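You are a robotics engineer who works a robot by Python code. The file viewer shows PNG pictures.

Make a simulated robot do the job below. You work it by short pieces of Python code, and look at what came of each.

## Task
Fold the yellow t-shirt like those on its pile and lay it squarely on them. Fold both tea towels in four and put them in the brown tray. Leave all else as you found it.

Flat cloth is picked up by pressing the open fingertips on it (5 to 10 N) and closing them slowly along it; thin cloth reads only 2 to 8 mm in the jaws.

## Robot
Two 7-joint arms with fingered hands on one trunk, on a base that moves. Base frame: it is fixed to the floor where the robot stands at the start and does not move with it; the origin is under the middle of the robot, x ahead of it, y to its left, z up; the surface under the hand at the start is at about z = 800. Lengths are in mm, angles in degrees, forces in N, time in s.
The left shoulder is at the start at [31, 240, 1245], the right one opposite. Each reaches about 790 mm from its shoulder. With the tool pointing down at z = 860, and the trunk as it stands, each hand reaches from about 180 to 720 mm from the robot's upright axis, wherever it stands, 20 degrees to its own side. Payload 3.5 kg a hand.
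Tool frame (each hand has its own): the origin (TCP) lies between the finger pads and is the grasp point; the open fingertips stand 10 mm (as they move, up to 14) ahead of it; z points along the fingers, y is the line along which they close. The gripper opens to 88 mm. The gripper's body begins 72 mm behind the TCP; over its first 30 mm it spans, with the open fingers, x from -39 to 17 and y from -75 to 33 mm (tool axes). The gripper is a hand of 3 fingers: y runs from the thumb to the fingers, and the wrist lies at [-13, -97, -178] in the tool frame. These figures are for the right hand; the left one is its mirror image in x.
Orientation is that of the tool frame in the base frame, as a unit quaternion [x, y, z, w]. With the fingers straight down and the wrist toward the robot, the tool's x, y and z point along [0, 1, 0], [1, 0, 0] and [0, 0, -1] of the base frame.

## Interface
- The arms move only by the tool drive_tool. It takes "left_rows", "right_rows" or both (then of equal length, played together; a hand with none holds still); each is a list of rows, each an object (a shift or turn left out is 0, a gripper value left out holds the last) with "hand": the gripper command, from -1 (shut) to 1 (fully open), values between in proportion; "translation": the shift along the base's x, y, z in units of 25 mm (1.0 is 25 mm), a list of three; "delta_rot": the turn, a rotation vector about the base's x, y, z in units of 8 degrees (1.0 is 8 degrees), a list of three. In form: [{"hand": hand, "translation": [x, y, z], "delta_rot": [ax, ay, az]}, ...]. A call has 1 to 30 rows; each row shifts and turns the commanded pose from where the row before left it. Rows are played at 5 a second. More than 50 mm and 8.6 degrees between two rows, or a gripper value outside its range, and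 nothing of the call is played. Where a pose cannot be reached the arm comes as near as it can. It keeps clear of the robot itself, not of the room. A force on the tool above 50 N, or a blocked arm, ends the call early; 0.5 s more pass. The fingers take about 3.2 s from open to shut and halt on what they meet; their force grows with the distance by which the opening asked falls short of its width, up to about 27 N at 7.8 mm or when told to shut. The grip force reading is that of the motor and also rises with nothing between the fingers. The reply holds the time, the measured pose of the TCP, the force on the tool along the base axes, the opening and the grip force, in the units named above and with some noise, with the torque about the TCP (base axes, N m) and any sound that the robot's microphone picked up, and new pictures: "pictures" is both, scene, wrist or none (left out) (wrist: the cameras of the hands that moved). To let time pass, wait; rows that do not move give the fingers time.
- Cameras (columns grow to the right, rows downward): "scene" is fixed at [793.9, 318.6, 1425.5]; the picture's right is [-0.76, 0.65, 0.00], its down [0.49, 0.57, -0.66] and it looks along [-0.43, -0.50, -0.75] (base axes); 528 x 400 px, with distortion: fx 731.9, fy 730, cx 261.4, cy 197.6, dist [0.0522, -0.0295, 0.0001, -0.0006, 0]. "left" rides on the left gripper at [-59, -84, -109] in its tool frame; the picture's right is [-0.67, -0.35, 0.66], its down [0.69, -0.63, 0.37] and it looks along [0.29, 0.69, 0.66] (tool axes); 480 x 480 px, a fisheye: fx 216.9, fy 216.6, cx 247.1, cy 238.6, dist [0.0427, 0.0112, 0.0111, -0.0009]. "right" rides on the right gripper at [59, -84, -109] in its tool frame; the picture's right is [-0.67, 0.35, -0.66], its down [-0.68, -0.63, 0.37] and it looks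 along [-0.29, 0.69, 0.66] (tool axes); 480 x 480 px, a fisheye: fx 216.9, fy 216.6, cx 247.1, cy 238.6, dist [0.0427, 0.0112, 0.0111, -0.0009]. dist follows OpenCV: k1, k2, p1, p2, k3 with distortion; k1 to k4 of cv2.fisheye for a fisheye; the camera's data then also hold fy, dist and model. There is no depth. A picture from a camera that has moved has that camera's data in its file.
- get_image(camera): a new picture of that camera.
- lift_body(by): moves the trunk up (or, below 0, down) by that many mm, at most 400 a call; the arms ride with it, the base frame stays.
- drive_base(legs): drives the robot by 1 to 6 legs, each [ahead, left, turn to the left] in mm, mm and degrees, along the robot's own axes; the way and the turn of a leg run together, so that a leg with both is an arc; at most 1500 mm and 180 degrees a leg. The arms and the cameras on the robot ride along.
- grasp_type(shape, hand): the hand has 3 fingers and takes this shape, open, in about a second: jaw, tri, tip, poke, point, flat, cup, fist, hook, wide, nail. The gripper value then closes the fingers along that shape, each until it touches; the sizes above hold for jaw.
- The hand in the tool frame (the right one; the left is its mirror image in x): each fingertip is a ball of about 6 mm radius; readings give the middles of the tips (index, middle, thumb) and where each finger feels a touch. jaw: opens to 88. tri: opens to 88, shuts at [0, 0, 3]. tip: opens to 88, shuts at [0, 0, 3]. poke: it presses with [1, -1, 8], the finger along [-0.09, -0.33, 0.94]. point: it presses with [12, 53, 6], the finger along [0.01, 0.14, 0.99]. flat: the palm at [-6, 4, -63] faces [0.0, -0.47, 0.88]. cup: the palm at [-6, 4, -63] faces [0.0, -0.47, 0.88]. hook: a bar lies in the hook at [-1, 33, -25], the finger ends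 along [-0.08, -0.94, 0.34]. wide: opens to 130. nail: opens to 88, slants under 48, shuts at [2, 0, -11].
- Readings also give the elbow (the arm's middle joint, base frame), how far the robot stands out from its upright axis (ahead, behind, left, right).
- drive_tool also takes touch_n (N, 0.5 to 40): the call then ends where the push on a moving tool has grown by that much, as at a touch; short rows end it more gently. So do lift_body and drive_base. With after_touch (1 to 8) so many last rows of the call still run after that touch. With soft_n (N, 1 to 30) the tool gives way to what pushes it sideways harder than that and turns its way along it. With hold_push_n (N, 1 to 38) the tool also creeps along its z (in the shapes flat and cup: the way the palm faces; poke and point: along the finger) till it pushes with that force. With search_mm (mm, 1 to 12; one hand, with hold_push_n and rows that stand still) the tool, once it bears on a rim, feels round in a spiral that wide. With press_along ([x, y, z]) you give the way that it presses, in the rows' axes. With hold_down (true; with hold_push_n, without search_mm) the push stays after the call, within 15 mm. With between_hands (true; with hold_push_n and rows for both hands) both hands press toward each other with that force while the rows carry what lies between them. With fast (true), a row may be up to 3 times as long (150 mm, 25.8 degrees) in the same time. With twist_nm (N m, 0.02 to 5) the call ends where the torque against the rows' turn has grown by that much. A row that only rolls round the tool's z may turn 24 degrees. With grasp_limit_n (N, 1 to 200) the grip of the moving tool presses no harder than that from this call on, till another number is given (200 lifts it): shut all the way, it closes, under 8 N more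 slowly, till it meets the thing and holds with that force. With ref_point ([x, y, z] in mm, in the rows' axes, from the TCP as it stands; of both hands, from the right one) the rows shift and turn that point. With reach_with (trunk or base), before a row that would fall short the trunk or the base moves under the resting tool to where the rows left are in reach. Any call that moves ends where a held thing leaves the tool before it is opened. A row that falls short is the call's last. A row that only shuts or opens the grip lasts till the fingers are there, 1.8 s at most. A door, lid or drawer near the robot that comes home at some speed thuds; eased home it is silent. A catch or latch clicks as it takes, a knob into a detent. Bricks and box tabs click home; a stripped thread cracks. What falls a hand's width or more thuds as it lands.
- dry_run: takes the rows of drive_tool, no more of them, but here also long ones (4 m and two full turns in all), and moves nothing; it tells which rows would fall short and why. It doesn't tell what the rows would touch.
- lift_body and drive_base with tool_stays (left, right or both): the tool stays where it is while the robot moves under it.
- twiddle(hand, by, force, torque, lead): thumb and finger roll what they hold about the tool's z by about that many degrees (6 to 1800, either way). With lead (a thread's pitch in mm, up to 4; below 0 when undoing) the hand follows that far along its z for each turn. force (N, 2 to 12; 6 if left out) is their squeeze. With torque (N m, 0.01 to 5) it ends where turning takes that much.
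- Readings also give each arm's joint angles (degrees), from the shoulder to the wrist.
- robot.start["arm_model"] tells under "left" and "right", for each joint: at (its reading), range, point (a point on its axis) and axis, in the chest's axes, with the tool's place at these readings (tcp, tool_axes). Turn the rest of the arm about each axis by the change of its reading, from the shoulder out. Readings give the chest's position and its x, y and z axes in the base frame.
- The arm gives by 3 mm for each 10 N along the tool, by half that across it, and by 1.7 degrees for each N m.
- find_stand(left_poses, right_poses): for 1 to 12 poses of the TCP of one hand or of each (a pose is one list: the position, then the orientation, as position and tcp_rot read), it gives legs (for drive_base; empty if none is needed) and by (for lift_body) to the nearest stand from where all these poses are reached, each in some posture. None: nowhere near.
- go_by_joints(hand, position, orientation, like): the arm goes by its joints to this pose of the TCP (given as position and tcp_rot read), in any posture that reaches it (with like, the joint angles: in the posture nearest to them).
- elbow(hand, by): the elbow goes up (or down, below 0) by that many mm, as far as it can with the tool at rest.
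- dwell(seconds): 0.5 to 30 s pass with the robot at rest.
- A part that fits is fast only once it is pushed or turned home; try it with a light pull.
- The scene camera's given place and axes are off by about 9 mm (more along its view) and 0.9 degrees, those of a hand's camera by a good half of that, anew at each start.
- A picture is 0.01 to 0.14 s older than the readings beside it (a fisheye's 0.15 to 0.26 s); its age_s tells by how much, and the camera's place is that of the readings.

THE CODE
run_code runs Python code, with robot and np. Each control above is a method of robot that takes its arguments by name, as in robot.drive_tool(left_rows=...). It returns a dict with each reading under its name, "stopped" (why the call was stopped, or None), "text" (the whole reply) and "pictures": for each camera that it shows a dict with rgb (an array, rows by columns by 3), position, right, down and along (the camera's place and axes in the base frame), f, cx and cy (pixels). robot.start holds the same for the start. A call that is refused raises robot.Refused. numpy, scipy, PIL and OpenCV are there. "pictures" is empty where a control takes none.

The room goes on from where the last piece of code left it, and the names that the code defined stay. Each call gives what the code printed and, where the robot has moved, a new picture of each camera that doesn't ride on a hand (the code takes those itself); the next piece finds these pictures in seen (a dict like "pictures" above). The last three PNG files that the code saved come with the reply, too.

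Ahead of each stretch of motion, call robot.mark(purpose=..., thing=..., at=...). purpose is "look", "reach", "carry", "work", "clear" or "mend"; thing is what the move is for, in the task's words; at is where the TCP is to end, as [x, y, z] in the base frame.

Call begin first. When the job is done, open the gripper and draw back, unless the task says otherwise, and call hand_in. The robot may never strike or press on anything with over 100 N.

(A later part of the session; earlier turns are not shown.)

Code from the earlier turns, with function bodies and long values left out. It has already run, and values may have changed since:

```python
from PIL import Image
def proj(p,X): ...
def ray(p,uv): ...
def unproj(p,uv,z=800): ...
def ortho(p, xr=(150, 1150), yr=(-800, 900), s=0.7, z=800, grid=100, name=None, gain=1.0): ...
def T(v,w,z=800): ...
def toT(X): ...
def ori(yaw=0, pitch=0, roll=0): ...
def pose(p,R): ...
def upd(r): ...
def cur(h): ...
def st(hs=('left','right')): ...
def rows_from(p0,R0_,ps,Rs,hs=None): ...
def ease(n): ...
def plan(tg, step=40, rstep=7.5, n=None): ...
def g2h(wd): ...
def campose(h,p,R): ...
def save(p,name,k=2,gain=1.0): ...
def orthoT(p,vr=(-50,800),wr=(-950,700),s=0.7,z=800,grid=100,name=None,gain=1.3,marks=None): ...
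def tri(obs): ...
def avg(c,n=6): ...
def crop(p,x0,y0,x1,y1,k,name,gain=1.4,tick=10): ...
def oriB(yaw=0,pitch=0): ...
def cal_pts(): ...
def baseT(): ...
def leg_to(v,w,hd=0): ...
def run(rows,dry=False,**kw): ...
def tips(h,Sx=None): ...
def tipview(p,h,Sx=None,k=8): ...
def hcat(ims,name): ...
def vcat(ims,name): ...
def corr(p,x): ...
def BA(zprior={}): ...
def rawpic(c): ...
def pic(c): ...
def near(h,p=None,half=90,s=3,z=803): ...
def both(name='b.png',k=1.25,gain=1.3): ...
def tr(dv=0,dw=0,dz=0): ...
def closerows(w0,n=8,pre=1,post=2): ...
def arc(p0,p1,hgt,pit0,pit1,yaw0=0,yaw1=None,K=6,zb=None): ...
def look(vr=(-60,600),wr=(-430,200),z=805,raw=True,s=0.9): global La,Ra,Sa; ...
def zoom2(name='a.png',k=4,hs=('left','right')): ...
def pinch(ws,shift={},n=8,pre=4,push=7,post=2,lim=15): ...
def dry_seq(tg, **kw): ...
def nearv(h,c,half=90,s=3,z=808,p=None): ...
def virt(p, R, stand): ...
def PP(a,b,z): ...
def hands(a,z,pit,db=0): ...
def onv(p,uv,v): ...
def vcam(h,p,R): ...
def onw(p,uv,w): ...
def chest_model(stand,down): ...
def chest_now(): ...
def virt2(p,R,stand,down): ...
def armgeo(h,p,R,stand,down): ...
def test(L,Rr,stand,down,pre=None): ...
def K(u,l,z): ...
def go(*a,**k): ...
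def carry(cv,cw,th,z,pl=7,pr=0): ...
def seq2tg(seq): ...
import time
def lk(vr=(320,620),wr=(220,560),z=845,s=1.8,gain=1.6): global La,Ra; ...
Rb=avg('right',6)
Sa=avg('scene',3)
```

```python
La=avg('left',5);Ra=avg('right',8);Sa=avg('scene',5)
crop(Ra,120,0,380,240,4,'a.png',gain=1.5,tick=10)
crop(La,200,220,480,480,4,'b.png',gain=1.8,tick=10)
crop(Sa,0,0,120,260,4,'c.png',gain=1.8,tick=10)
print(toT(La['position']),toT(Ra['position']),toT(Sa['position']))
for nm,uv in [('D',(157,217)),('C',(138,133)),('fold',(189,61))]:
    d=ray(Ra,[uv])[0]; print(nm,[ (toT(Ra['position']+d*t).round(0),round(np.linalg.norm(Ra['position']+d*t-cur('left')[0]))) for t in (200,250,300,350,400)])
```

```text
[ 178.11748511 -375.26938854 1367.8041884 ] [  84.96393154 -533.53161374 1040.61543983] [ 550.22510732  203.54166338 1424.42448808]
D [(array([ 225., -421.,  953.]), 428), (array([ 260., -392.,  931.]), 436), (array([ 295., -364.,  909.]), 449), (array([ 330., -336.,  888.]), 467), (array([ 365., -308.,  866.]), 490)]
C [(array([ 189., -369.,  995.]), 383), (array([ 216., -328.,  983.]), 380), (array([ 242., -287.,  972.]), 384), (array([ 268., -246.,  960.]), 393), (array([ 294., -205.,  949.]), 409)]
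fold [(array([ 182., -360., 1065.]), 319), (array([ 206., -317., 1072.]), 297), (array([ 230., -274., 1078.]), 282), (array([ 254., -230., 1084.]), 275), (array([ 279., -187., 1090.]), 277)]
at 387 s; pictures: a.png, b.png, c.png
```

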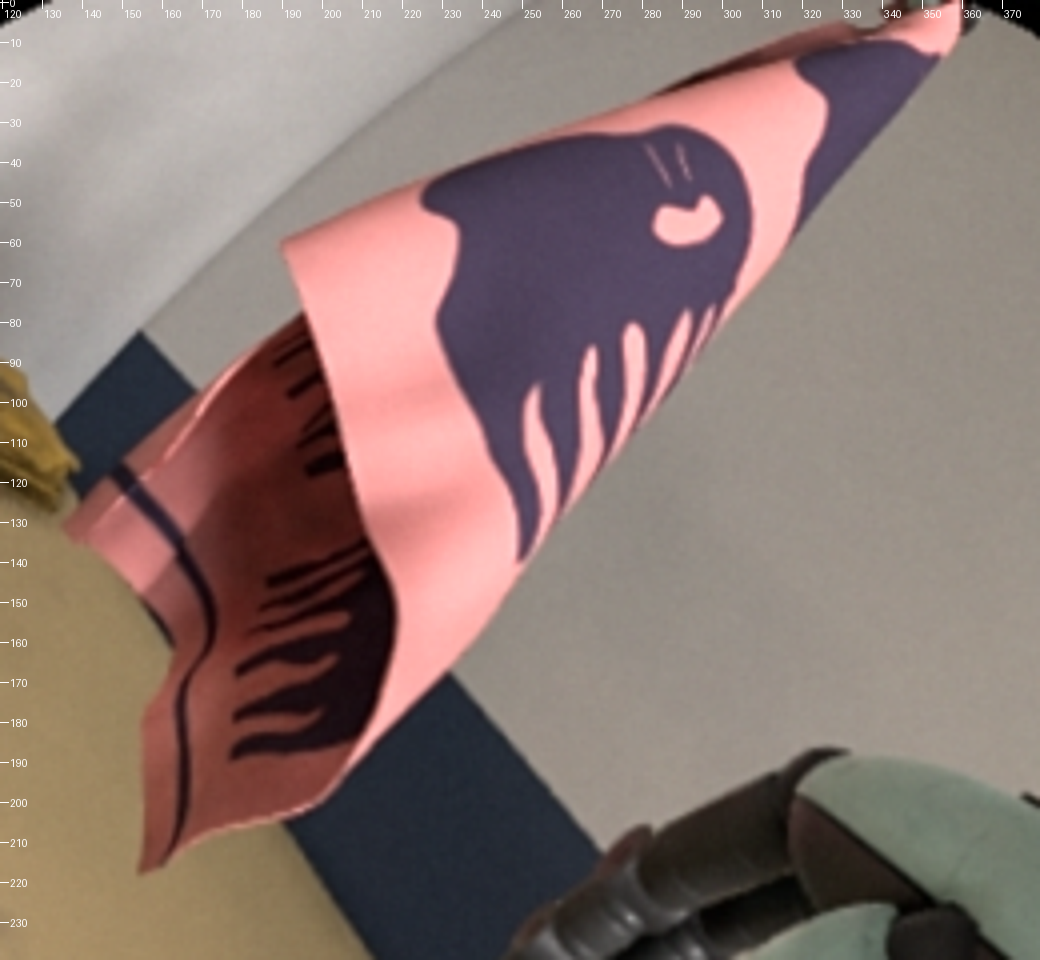

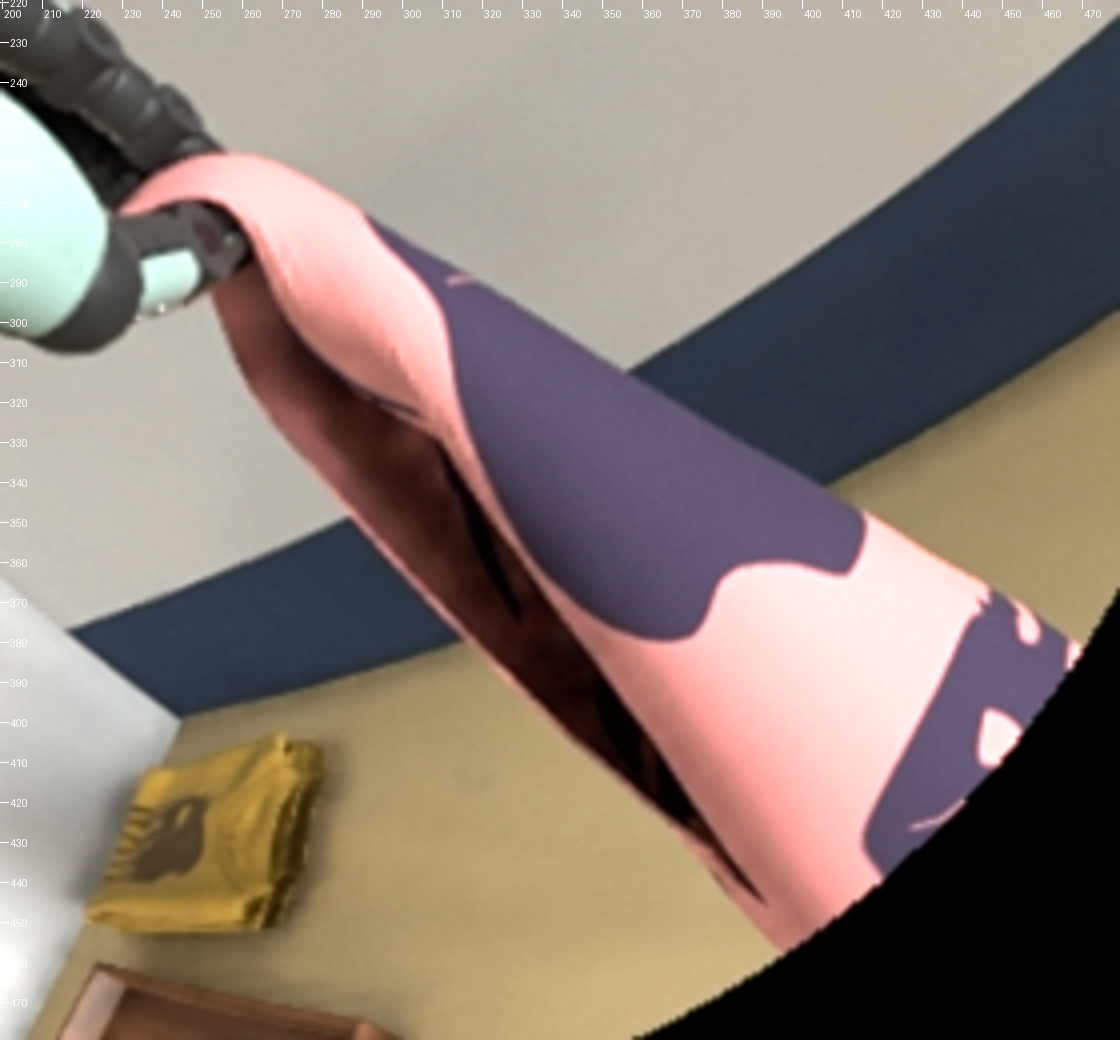

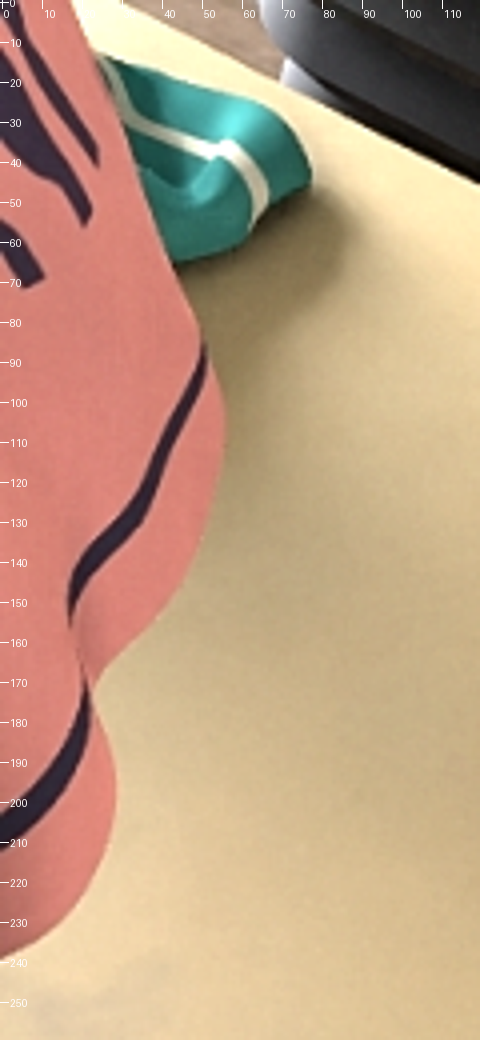

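```python
robot.mark(purpose='work',thing='pink tea towel',at=[float(a) for a in T(420,-70,900)])
go({'left':[(T(240,-345,1325),ori(15,45)),(T(222,-350,1272),ori(15,42)),(T(250,-260,1175),ori(15,36)),(T(335,-165,1035),ori(12,28)),(T(420,-70,900),ori(10,20))]},step=28)
st()
look(vr=(20,560),wr=(-520,40),z=808,s=1.15)
```

```text
DRY 24 ['left hand would fall short: row 8 (row 8: joint 4 at its end (1 is at the shoulder); short by 11.0 mm and 0.0 degrees; another posture of the arm reaches the last pose; with reach_with the robot looks for a place from which the rows are in reach)']
Traceback (most recent call last):
  File "code131", line 2, in <module>
    go({'left':[(T(240,-345,1325),ori(15,45)),(T(222,-350,1272),ori(15,42)),(T(250,-260,1175),ori(15,36)),(T(335,-165,1035),ori(12,28)),(T(420,-70,900),ori(10,20))]},step=28)
    ~~^^^^^^^^^^^^^^^^^^^^^^^^^^^^^^^^^^^^^^^^^^^^^^^^^^^^^^^^^^^^^^^^^^^^^^^^^^^^^^^^^^^^^^^^^^^^^^^^^^^^^^^^^^^^^^^^^^^^^^^^^^^^^^^^^^^^^^^^^^^^^^^^^^^^^^^^^^^^^^^^^^^^^^^^
  File "code82", line 4, in go
    r=_go2(*a,**k)
  File "code10", line 12, in go
    if 'every row is in reach' not in r['text'] and not force: raise RuntimeError('not in reach')
                                                               ^^^^^^^^^^^^^^^^^^^^^^^^^^^^^^^^^^
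RuntimeError: not in reach
at 387 s; pictures: scene
```

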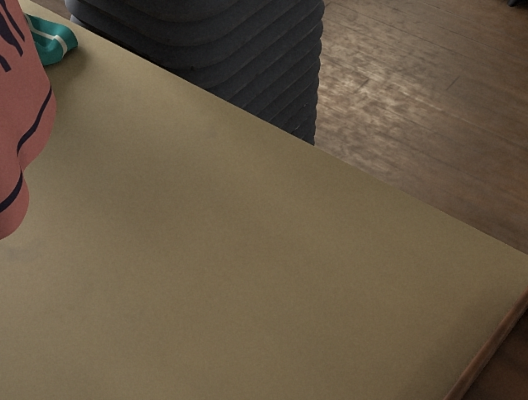

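```python
go({'left':[(T(262,-335,1325),ori(15,40)),(T(250,-340,1272),ori(15,34)),(T(272,-255,1175),ori(15,28)),(T(345,-160,1035),ori(12,24)),(T(425,-65,900),ori(10,20))]},step=28)
st()
look(vr=(20,560),wr=(-520,40),z=808,s=1.15)
```

```text
DRY 23 ['every row is in reach']
left T [424.2 -65.  899.5] base [731.3  26.9 899.5] F [-2.9, -4.2, -1.3] w 6.6 gf 14.9 J [40.9, 62.5, -43.8, 71.6, 40.2, -33.2, 58.8] elbT [  -8.  -49. 1105.]
right T [ 214.8 -510.1  990.1] base [ 621.5 -452.6  990.1] F [0.9, 2.8, -0.2] w 33.0 gf 0.1 J [48.6, 39.1, -61.2, 130.0, 24.0, -76.3, 83.0] elbT [  52. -902. 1047.]
stopped: None | clock 392.3 | base [206.5, -556.7, 12.4] | chest [205.6, -557.6, 1207.3] [-282.0, 172.0]
at 392 s; pictures: scene, a.png, c.png, b.png
```

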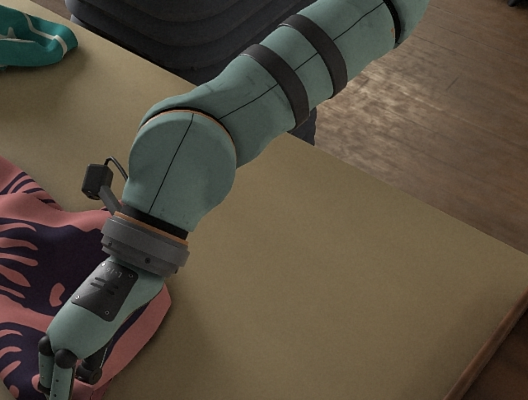

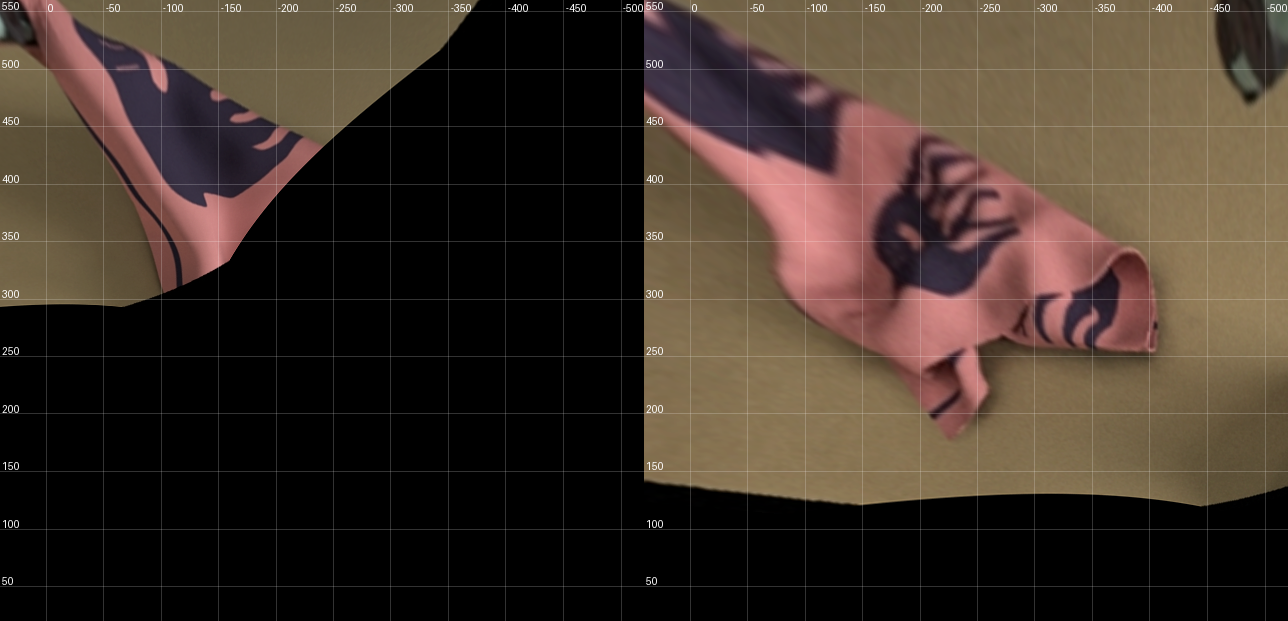

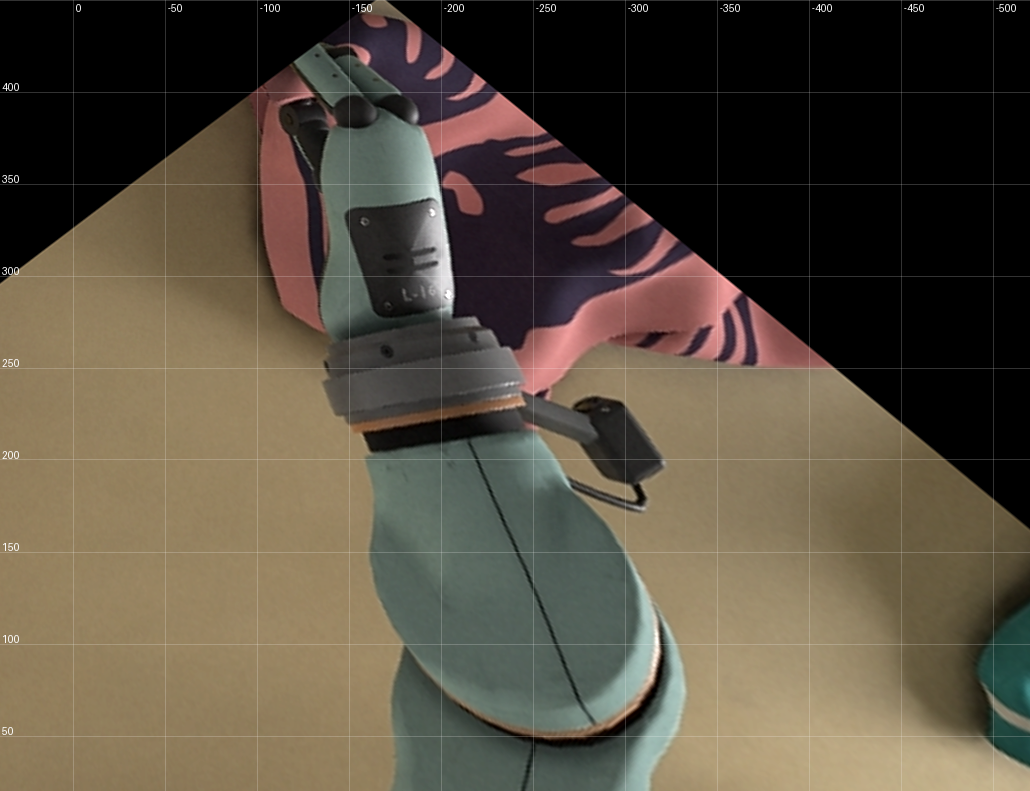

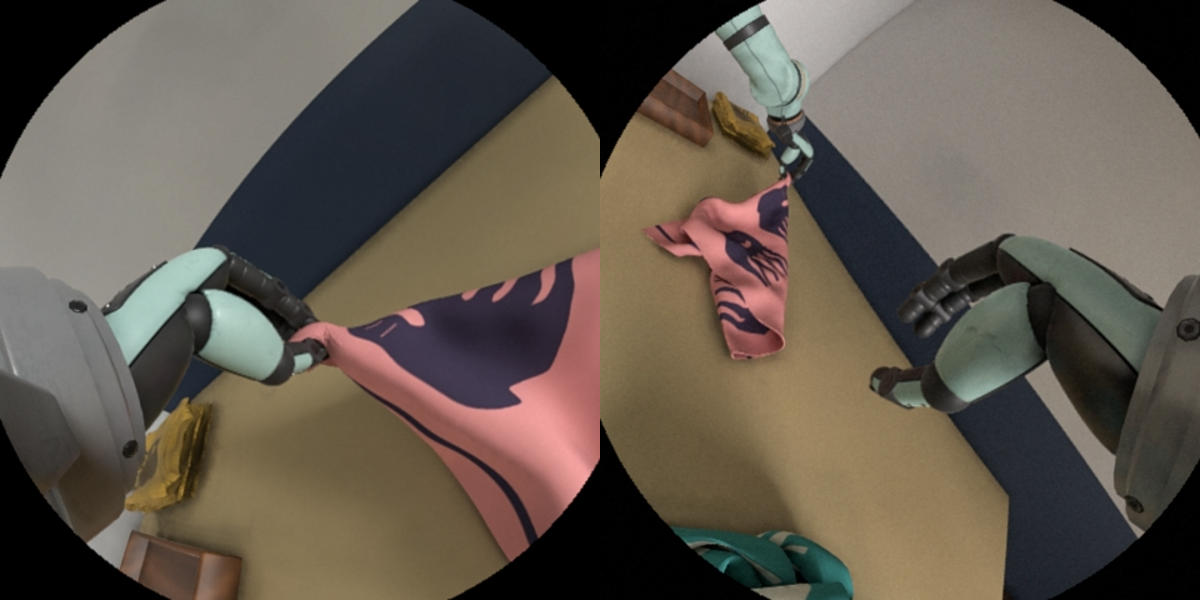

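```python
Ra=avg('right',10);Sa=avg('scene',6)
crop(Ra,25,125,175,300,6,'a.png',gain=1.6,tick=10)
crop(Sa,0,140,200,400,4,'b.png',gain=1.8,tick=10)
```

```text
at 392 s; pictures: a.png, b.png
```

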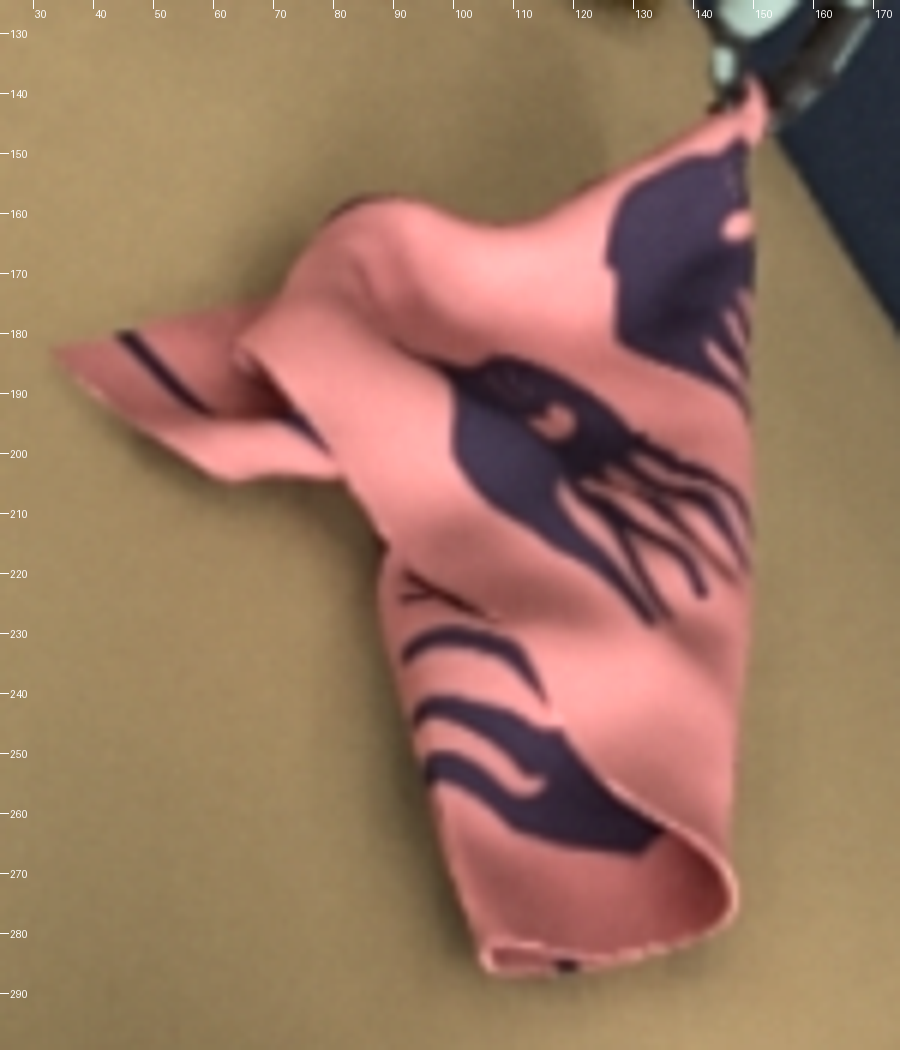

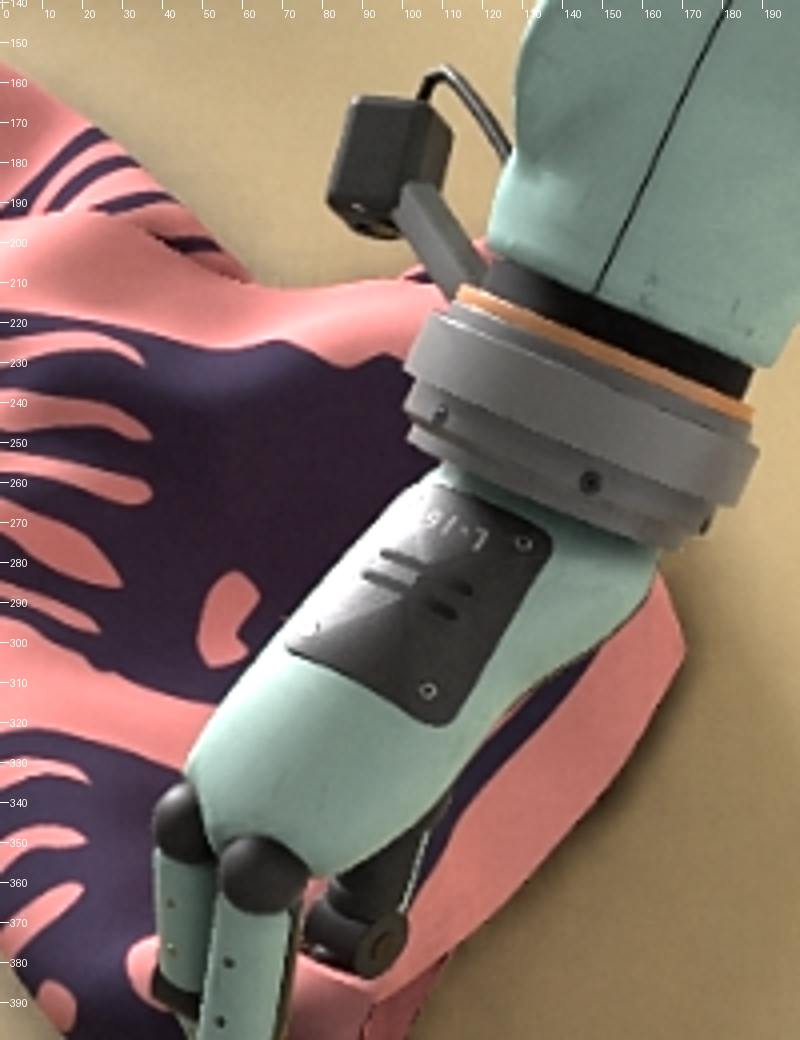

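```python
print(toT(unproj(Ra,[(33,183),(45,180),(68,175),(48,196),(60,204),(60,193)],804)).round(0))
robot.mark(purpose='reach',thing='pink tea towel',at=[float(a) for a in T(205,-222,850)])
go({'right':[(T(205,-330,920),ori(25,12)),(T(203,-224,856),ori(15,0))]},grip={'right':30},step=40)
st(['right'])
Rb=avg('right',6)
hcat([nearv('right',(220,-220),half=90,s=3.4,z=804,p=Rb),Image.fromarray(np.clip(Rb['rgb']*1.4,0,255).astype(np.uint8)).resize((612,612))],'a.png')
```

```text
[[ 179. -220.  804.]
 [ 199. -205.  804.]
 [ 246. -170.  804.]
 [ 202. -242.  804.]
 [ 221. -255.  804.]
 [ 224. -228.  804.]]
DRY 9 ["right hand would fall short: row 7, 8, 9 (row 7: the arm would meet the robot's body; short by 4.0 mm and 1.0 degrees; no clear posture reaches the last pose from here; it does with the base 71.0 mm ahead and 71.0 to the left; with reach_with the robot looks for a place from which the rows are in reach)"]
Traceback (most recent call last):
  File "code134", line 3, in <module>
    go({'right':[(T(205,-330,920),ori(25,12)),(T(203,-224,856),ori(15,0))]},grip={'right':30},step=40)
    ~~^^^^^^^^^^^^^^^^^^^^^^^^^^^^^^^^^^^^^^^^^^^^^^^^^^^^^^^^^^^^^^^^^^^^^^^^^^^^^^^^^^^^^^^^^^^^^^^^
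  File "code82", line 4, in go
    r=_go2(*a,**k)
  File "code10", line 12, in go
    if 'every row is in reach' not in r['text'] and not force: raise RuntimeError('not in reach')
                                                               ^^^^^^^^^^^^^^^^^^^^^^^^^^^^^^^^^^
RuntimeError: not in reach
at 392 s; pictures: scene
```

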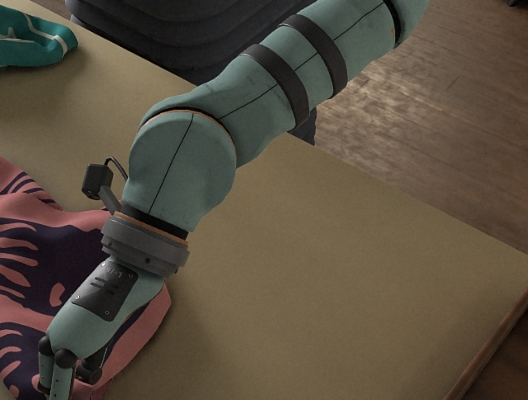

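```python
upd(robot.drive_base(legs=[leg_to(-215,-240,0)],tool_stays='left')); print(baseT()); st()
go({'right':[(T(206,-224,920),ori(24,12)),(T(203,-222,856),ori(15,0))]},grip={'right':30},step=35)
st(['right'])
Rb=avg('right',6)
hcat([nearv('right',(220,-220),half=90,s=3.4,z=804,p=Rb),Image.fromarray(np.clip(Rb['rgb']*1.4,0,255).astype(np.uint8)).resize((612,612))],'a.png')
```

```text
(np.float64(-212.9785195614226), np.float64(-243.1095436329572), np.float64(-0.10000000000000142))
left T [423.3 -63.6 899.4] base [730.1  28.  899.4] F [-3.0, -1.5, -1.3] w 6.6 gf 14.4 J [46.5, 32.2, -43.3, 84.9, 22.5, -76.2, 86.7] elbT [  50.  109. 1029.]
right T [ 213.  -226.7  990.1] base [ 559.4 -176.1  990.1] F [-1.0, 2.1, -0.3] w 33.0 gf 0.0 J [48.7, 39.1, -61.1, 130.1, 24.2, -76.5, 83.0] elbT [  51. -618. 1046.]
stopped: None | clock 398.6 | base [146.7, -282.9, 12.2] | chest [143.9, -282.0, 1206.5] [-282.0, 172.0]
DRY 6 ['every row is in reach']
right T [ 203.  -221.2  856.1] base [ 548.5 -172.9  856.1] F [-1.6, -0.6, 2.2] w 30.1 gf 0.0 J [45.2, 20.9, -61.6, 107.8, 45.3, -103.8, 95.7] elbT [  44. -535.  996.]
stopped: None | clock 400.9 | base [146.7, -283.1, 12.2] | chest [144.1, -282.2, 1206.3] [-282.0, 172.0]
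at 401 s; pictures: scene, a.png
```

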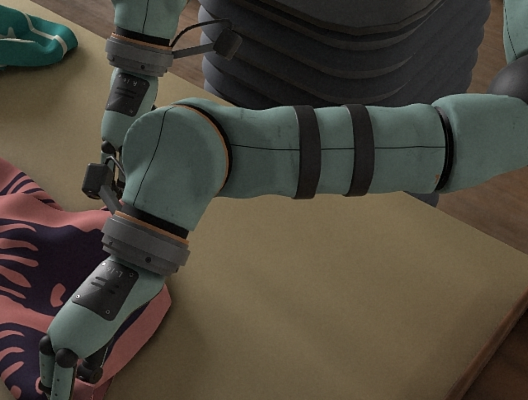

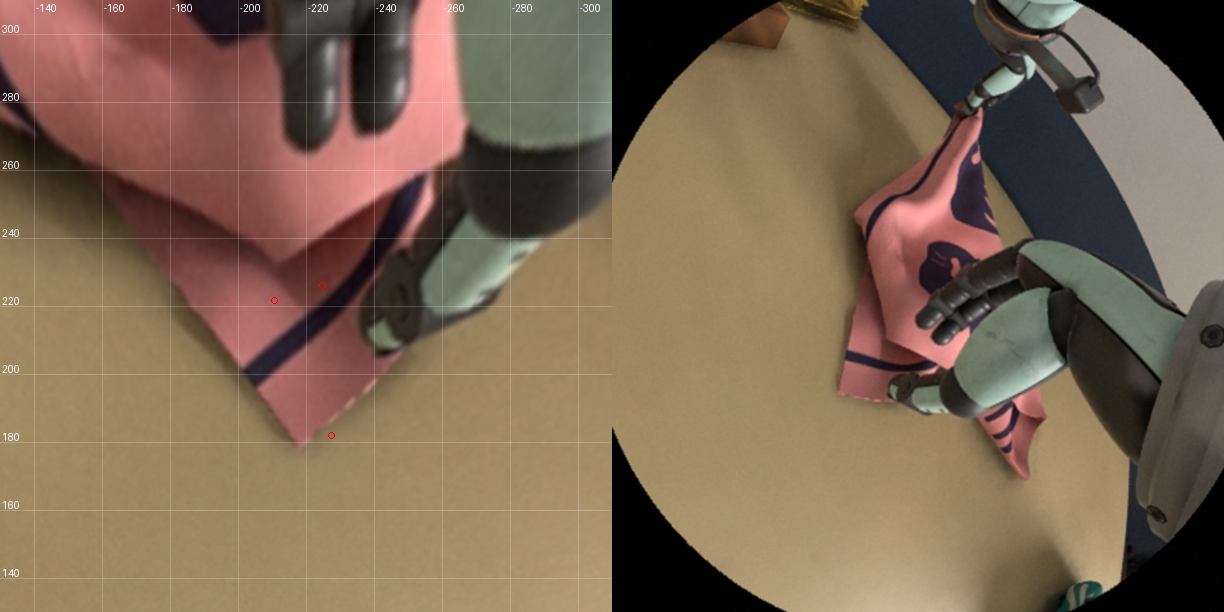

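```python
go({'left':[(T(420,-45,985),ori(-10,15))],'right':[(T(202,-215,838),ori(12,0))]},grip={'right':28},step=25)
st()
Rb=avg('right',6)
hcat([nearv('right',(220,-220),half=90,s=3.4,z=804,p=Rb),Image.fromarray(np.clip(Rb['rgb']*1.4,0,255).astype(np.uint8)).resize((612,612))],'a.png')
```

```text
DRY 4 ['every row is in reach']
left T [420.  -44.3 985.2] base [722.8  46.2 985.2] F [-3.1, -4.8, -3.0] w 5.0 gf 15.2 J [53.4, 47.4, -41.1, 91.5, 53.6, -67.3, 58.4] elbT [  58.  167. 1096.]
right T [ 201.6 -215.   837.9] base [ 545.8 -167.1  837.9] F [-1.6, -1.3, 1.9] w 27.0 gf 0.0 J [44.4, 19.0, -63.6, 104.5, 41.8, -102.7, 98.6] elbT [  39. -526.  990.]
stopped: None | clock 402.2 | base [146.7, -283.1, 12.2] | chest [143.9, -282.0, 1206.8] [-282.0, 172.0]
at 402 s; pictures: scene, a.png
```

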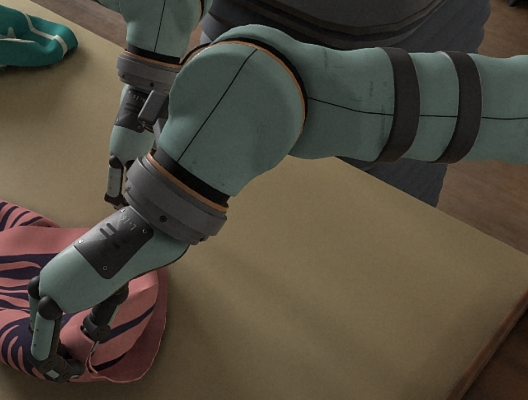

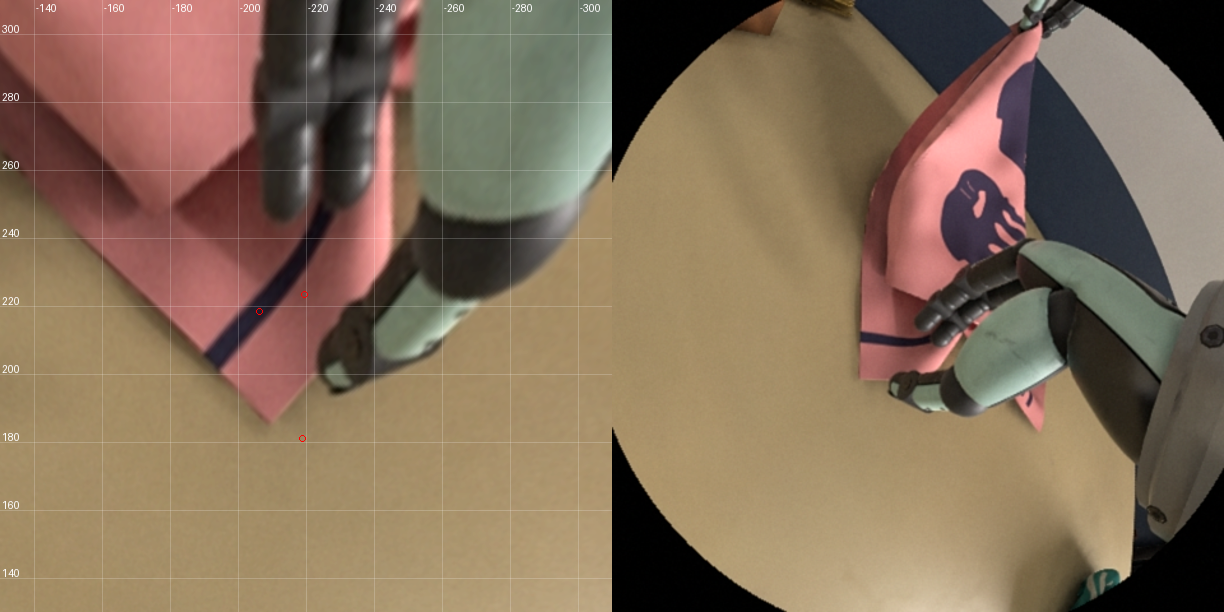

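```python
go({'right':[(T(212,-205,813),ori(12,0))]},step=14)
print(toT(tips('right')).round(0))
pinch({'right':27},push=6,n=7,pre=3)
Rb=avg('right',6)
hcat([nearv('right',(220,-210),half=90,s=3.4,z=804,p=Rb),Image.fromarray(np.clip(Rb['rgb']*1.4,0,255).astype(np.uint8)).resize((612,612))],'a.png')
```

```text
DRY 3 ['every row is in reach']
[[ 229. -197.  811.]
 [ 234. -210.  810.]
 [ 191. -209.  811.]]
STOPPED stopped in row 7 (right hand): the held thing left the tool; the commanded pose is now the measured one
right T [ 212.4 -204.6  808.8] base [ 554.1 -154.7  808.8] F [-2.1, 1.1, 2.2] w 9.8 gf 15.1 J [44.7, 16.8, -65.5, 96.9, 37.6, -95.0, 96.7] elbT [  39. -514.  988.]
stopped: stopped in row 7 (right hand): the held thing left the tool; the commanded pose is now the measured one | clock 406.0 | base [146.7, -283.1, 12.2] | chest [143.5, -281.9, 1206.9] [-282.0, 172.0]
right [[4.5, 7.3, 2.7], [-9.0, 10.5, 2.1], [0.9, -2.0, 0.3]]
at 406 s; pictures: scene, a.png
```

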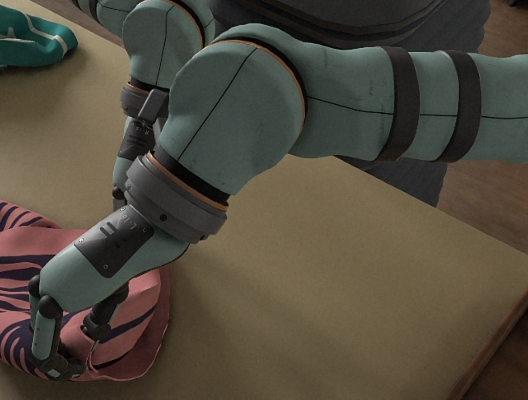

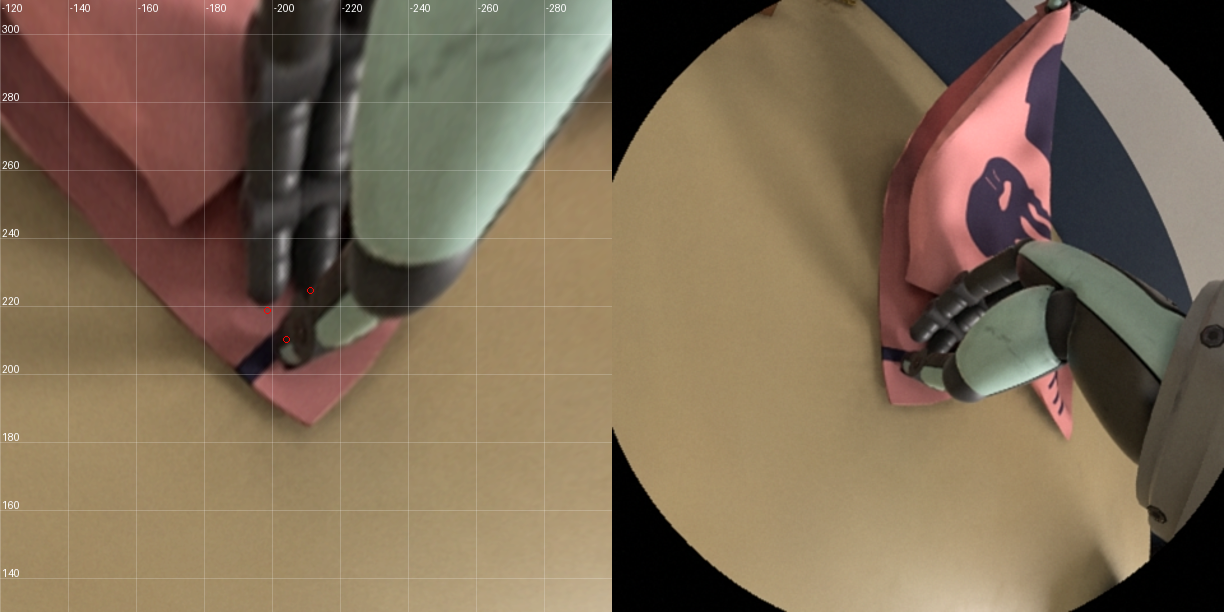

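```python
robot.mark(purpose='mend',thing='pink tea towel',at=[float(a) for a in T(221,-208,810)])
go({'right':[(T(214,-205,822),ori(9,1))]},step=14)
go({'right':[(T(220,-208,822),ori(3,3))]},grip={'right':38},n=5)
go({'right':[(T(221,-208,812),ori(2,3))]},step=10)
print(toT(tips('right')).round(0))
pinch({'right':38},push=8,n=10,pre=4)
Rb=avg('right',6)
hcat([nearv('right',(220,-210),half=90,s=3.4,z=804,p=Rb),Image.fromarray(np.clip(Rb['rgb']*1.4,0,255).astype(np.uint8)).resize((612,612))],'a.png')
```

```text
DRY 1 ['every row is in reach']
DRY 5 ['every row is in reach']
DRY 1 ['every row is in reach']
[[ 247. -202.  811.]
 [ 246. -216.  810.]
 [ 197. -209.  809.]]
STOPPED stopped in row 16 (right hand): the held thing left the tool; the commanded pose is now the measured one
right T [ 222.6 -207.7  809.4] base [ 564.7 -155.5  809.4] F [-0.3, 0.5, 7.4] w 0.0 gf 0.1 J [42.1, 12.9, -63.5, 94.5, 31.8, -101.9, 105.2] elbT [  27. -498.  975.]
stopped: stopped in row 16 (right hand): the held thing left the tool; the commanded pose is now the measured one | clock 413.8 | base [146.7, -283.1, 12.2] | chest [143.3, -282.1, 1206.9] [-282.0, 172.0]
right [[5.0, 6.4, 2.5], [-9.6, 4.0, 3.1], [0.3, -2.3, 1.6]]
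at 414 s; pictures: scene, a.png
```

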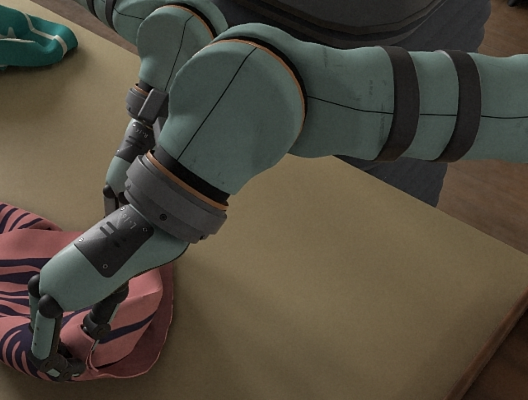

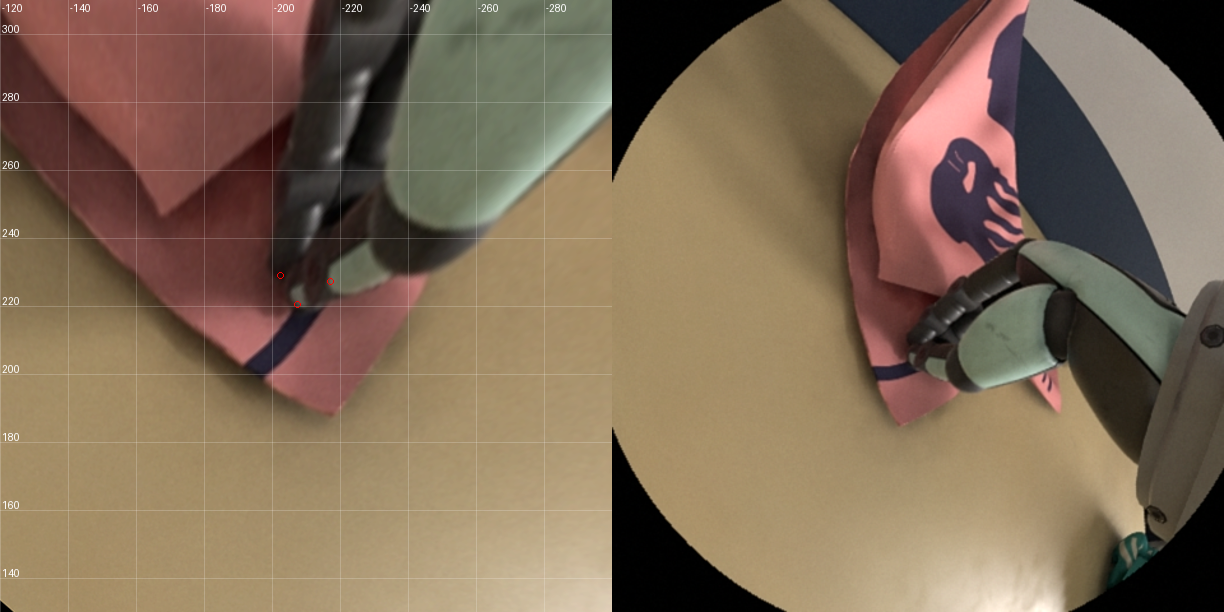

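```python
go({'right':[(T(222,-207,826),ori(6,2))]},step=14)
go({'left':[(T(415,-45,1030),ori(-25,15))],'right':[(T(215,-196,842),ori(42,0))]},grip={'right':50},step=14)
st()
Rb=avg('right',8)
hcat([nearv('right',(225,-195),half=90,s=3.4,z=803,p=Rb),Image.fromarray(np.clip(Rb['rgb']*1.4,0,255).astype(np.uint8)).resize((612,612))],'a.png')
crop(Rb,130,200,290,360,6,'b.png',gain=1.7)
```

```text
DRY 2 ['every row is in reach']
DRY 6 ['every row is in reach']
left T [ 415.7  -44.8 1030.3] base [ 718.7   44.8 1030.3] F [-2.8, -1.3, -4.8] w 5.1 gf 14.8 J [57.2, 53.1, -40.0, 90.5, 73.1, -60.5, 35.4] elbT [  58.  186. 1128.]
right T [ 214.8 -196.4  841.6] base [ 554.7 -146.1  841.6] F [0.0, 0.4, 0.7] w 49.4 gf 0.2 J [53.2, 25.6, -67.8, 100.6, 50.0, -73.9, 63.8] elbT [  73. -548. 1033.]
stopped: None | clock 417.9 | base [146.7, -283.1, 12.2] | chest [144.2, -281.9, 1206.9] [-282.0, 172.0]
at 418 s; pictures: scene, a.png, b.png
```

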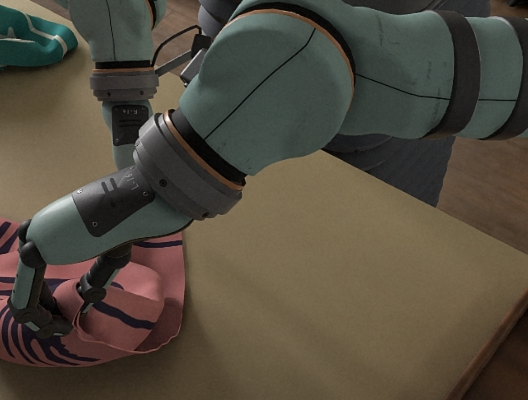

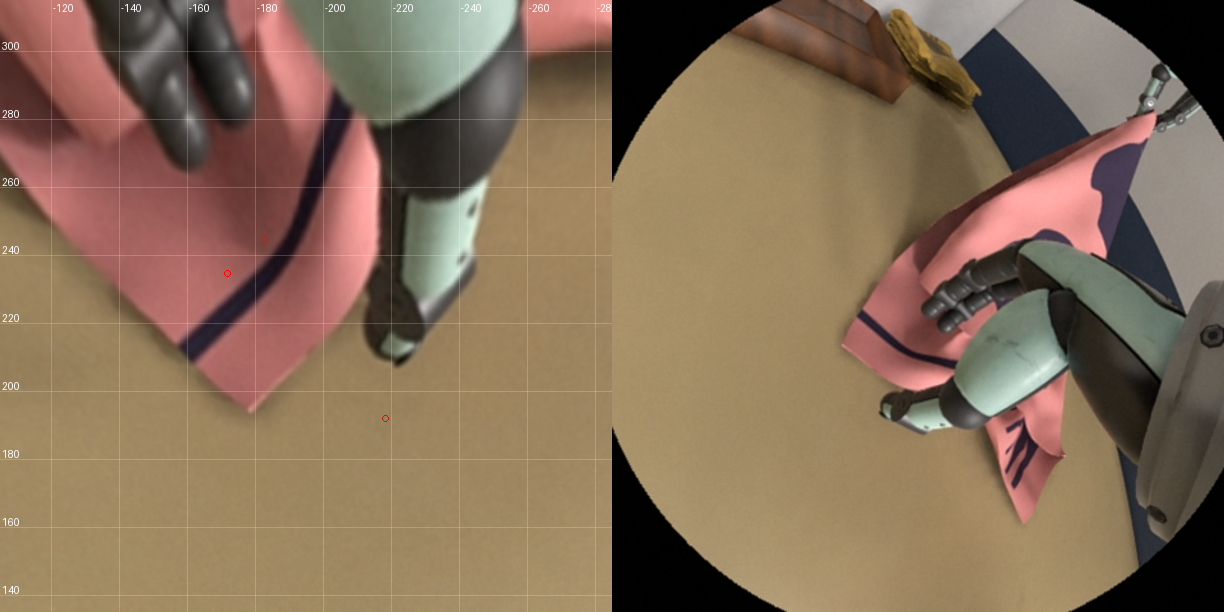

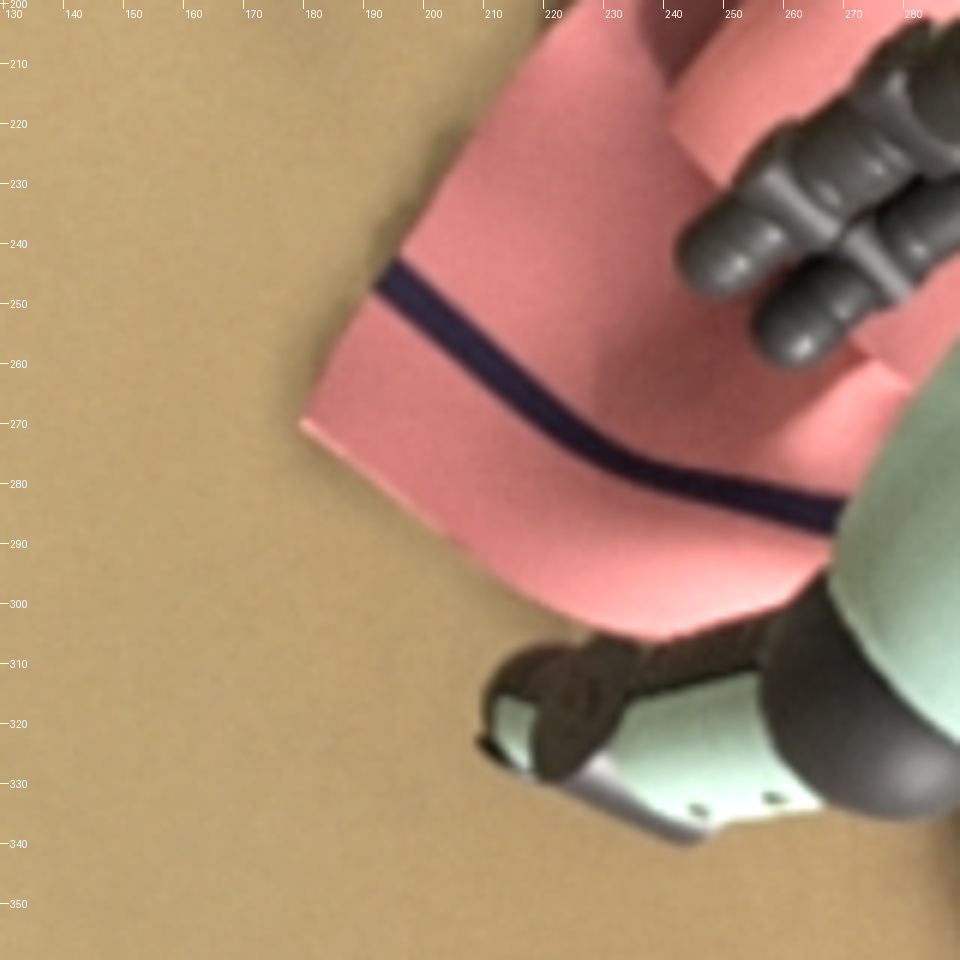

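```python
robot.mark(purpose='mend',thing='pink tea towel',at=[float(a) for a in T(229,-166,810)])
go({'right':[(T(226,-170,826),ori(48,1)),(T(229,-166,812),ori(49,1))]},grip={'right':43},step=14)
print(toT(tips('right')).round(0))
Rb=avg('right',4); I0=nearv('right',(235,-165),half=80,s=3.4,z=803,p=Rb)
try: pinch({'right':43},push=7,n=14,pre=4)
except Exception as e: print(e)
Rb=avg('right',6)
hcat([I0,nearv('right',(235,-165),half=80,s=3.4,z=803,p=Rb)],'a.png')
crop(Rb,150,180,330,360,5,'b.png',gain=1.7)
```

```text
DRY 4 ['every row is in reach']
[[ 243. -142.  809.]
 [ 254. -151.  810.]
 [ 210. -186.  810.]]
right T [ 229.  -164.7  808.6] base [ 561.8 -112.1  808.6] F [-2.4, 0.8, 7.5] w 8.7 gf 15.1 J [54.5, 20.0, -70.4, 87.8, 49.1, -60.6, 50.1] elbT [  76. -517. 1028.]
stopped: None | clock 425.1 | base [146.7, -283.1, 12.2] | chest [143.1, -282.0, 1206.9] [-282.0, 172.0]
right [[4.2, 7.5, 2.4], [-9.7, 7.6, 1.9], [-1.3, -3.6, -0.1]]
at 425 s; pictures: scene, a.png, b.png
```

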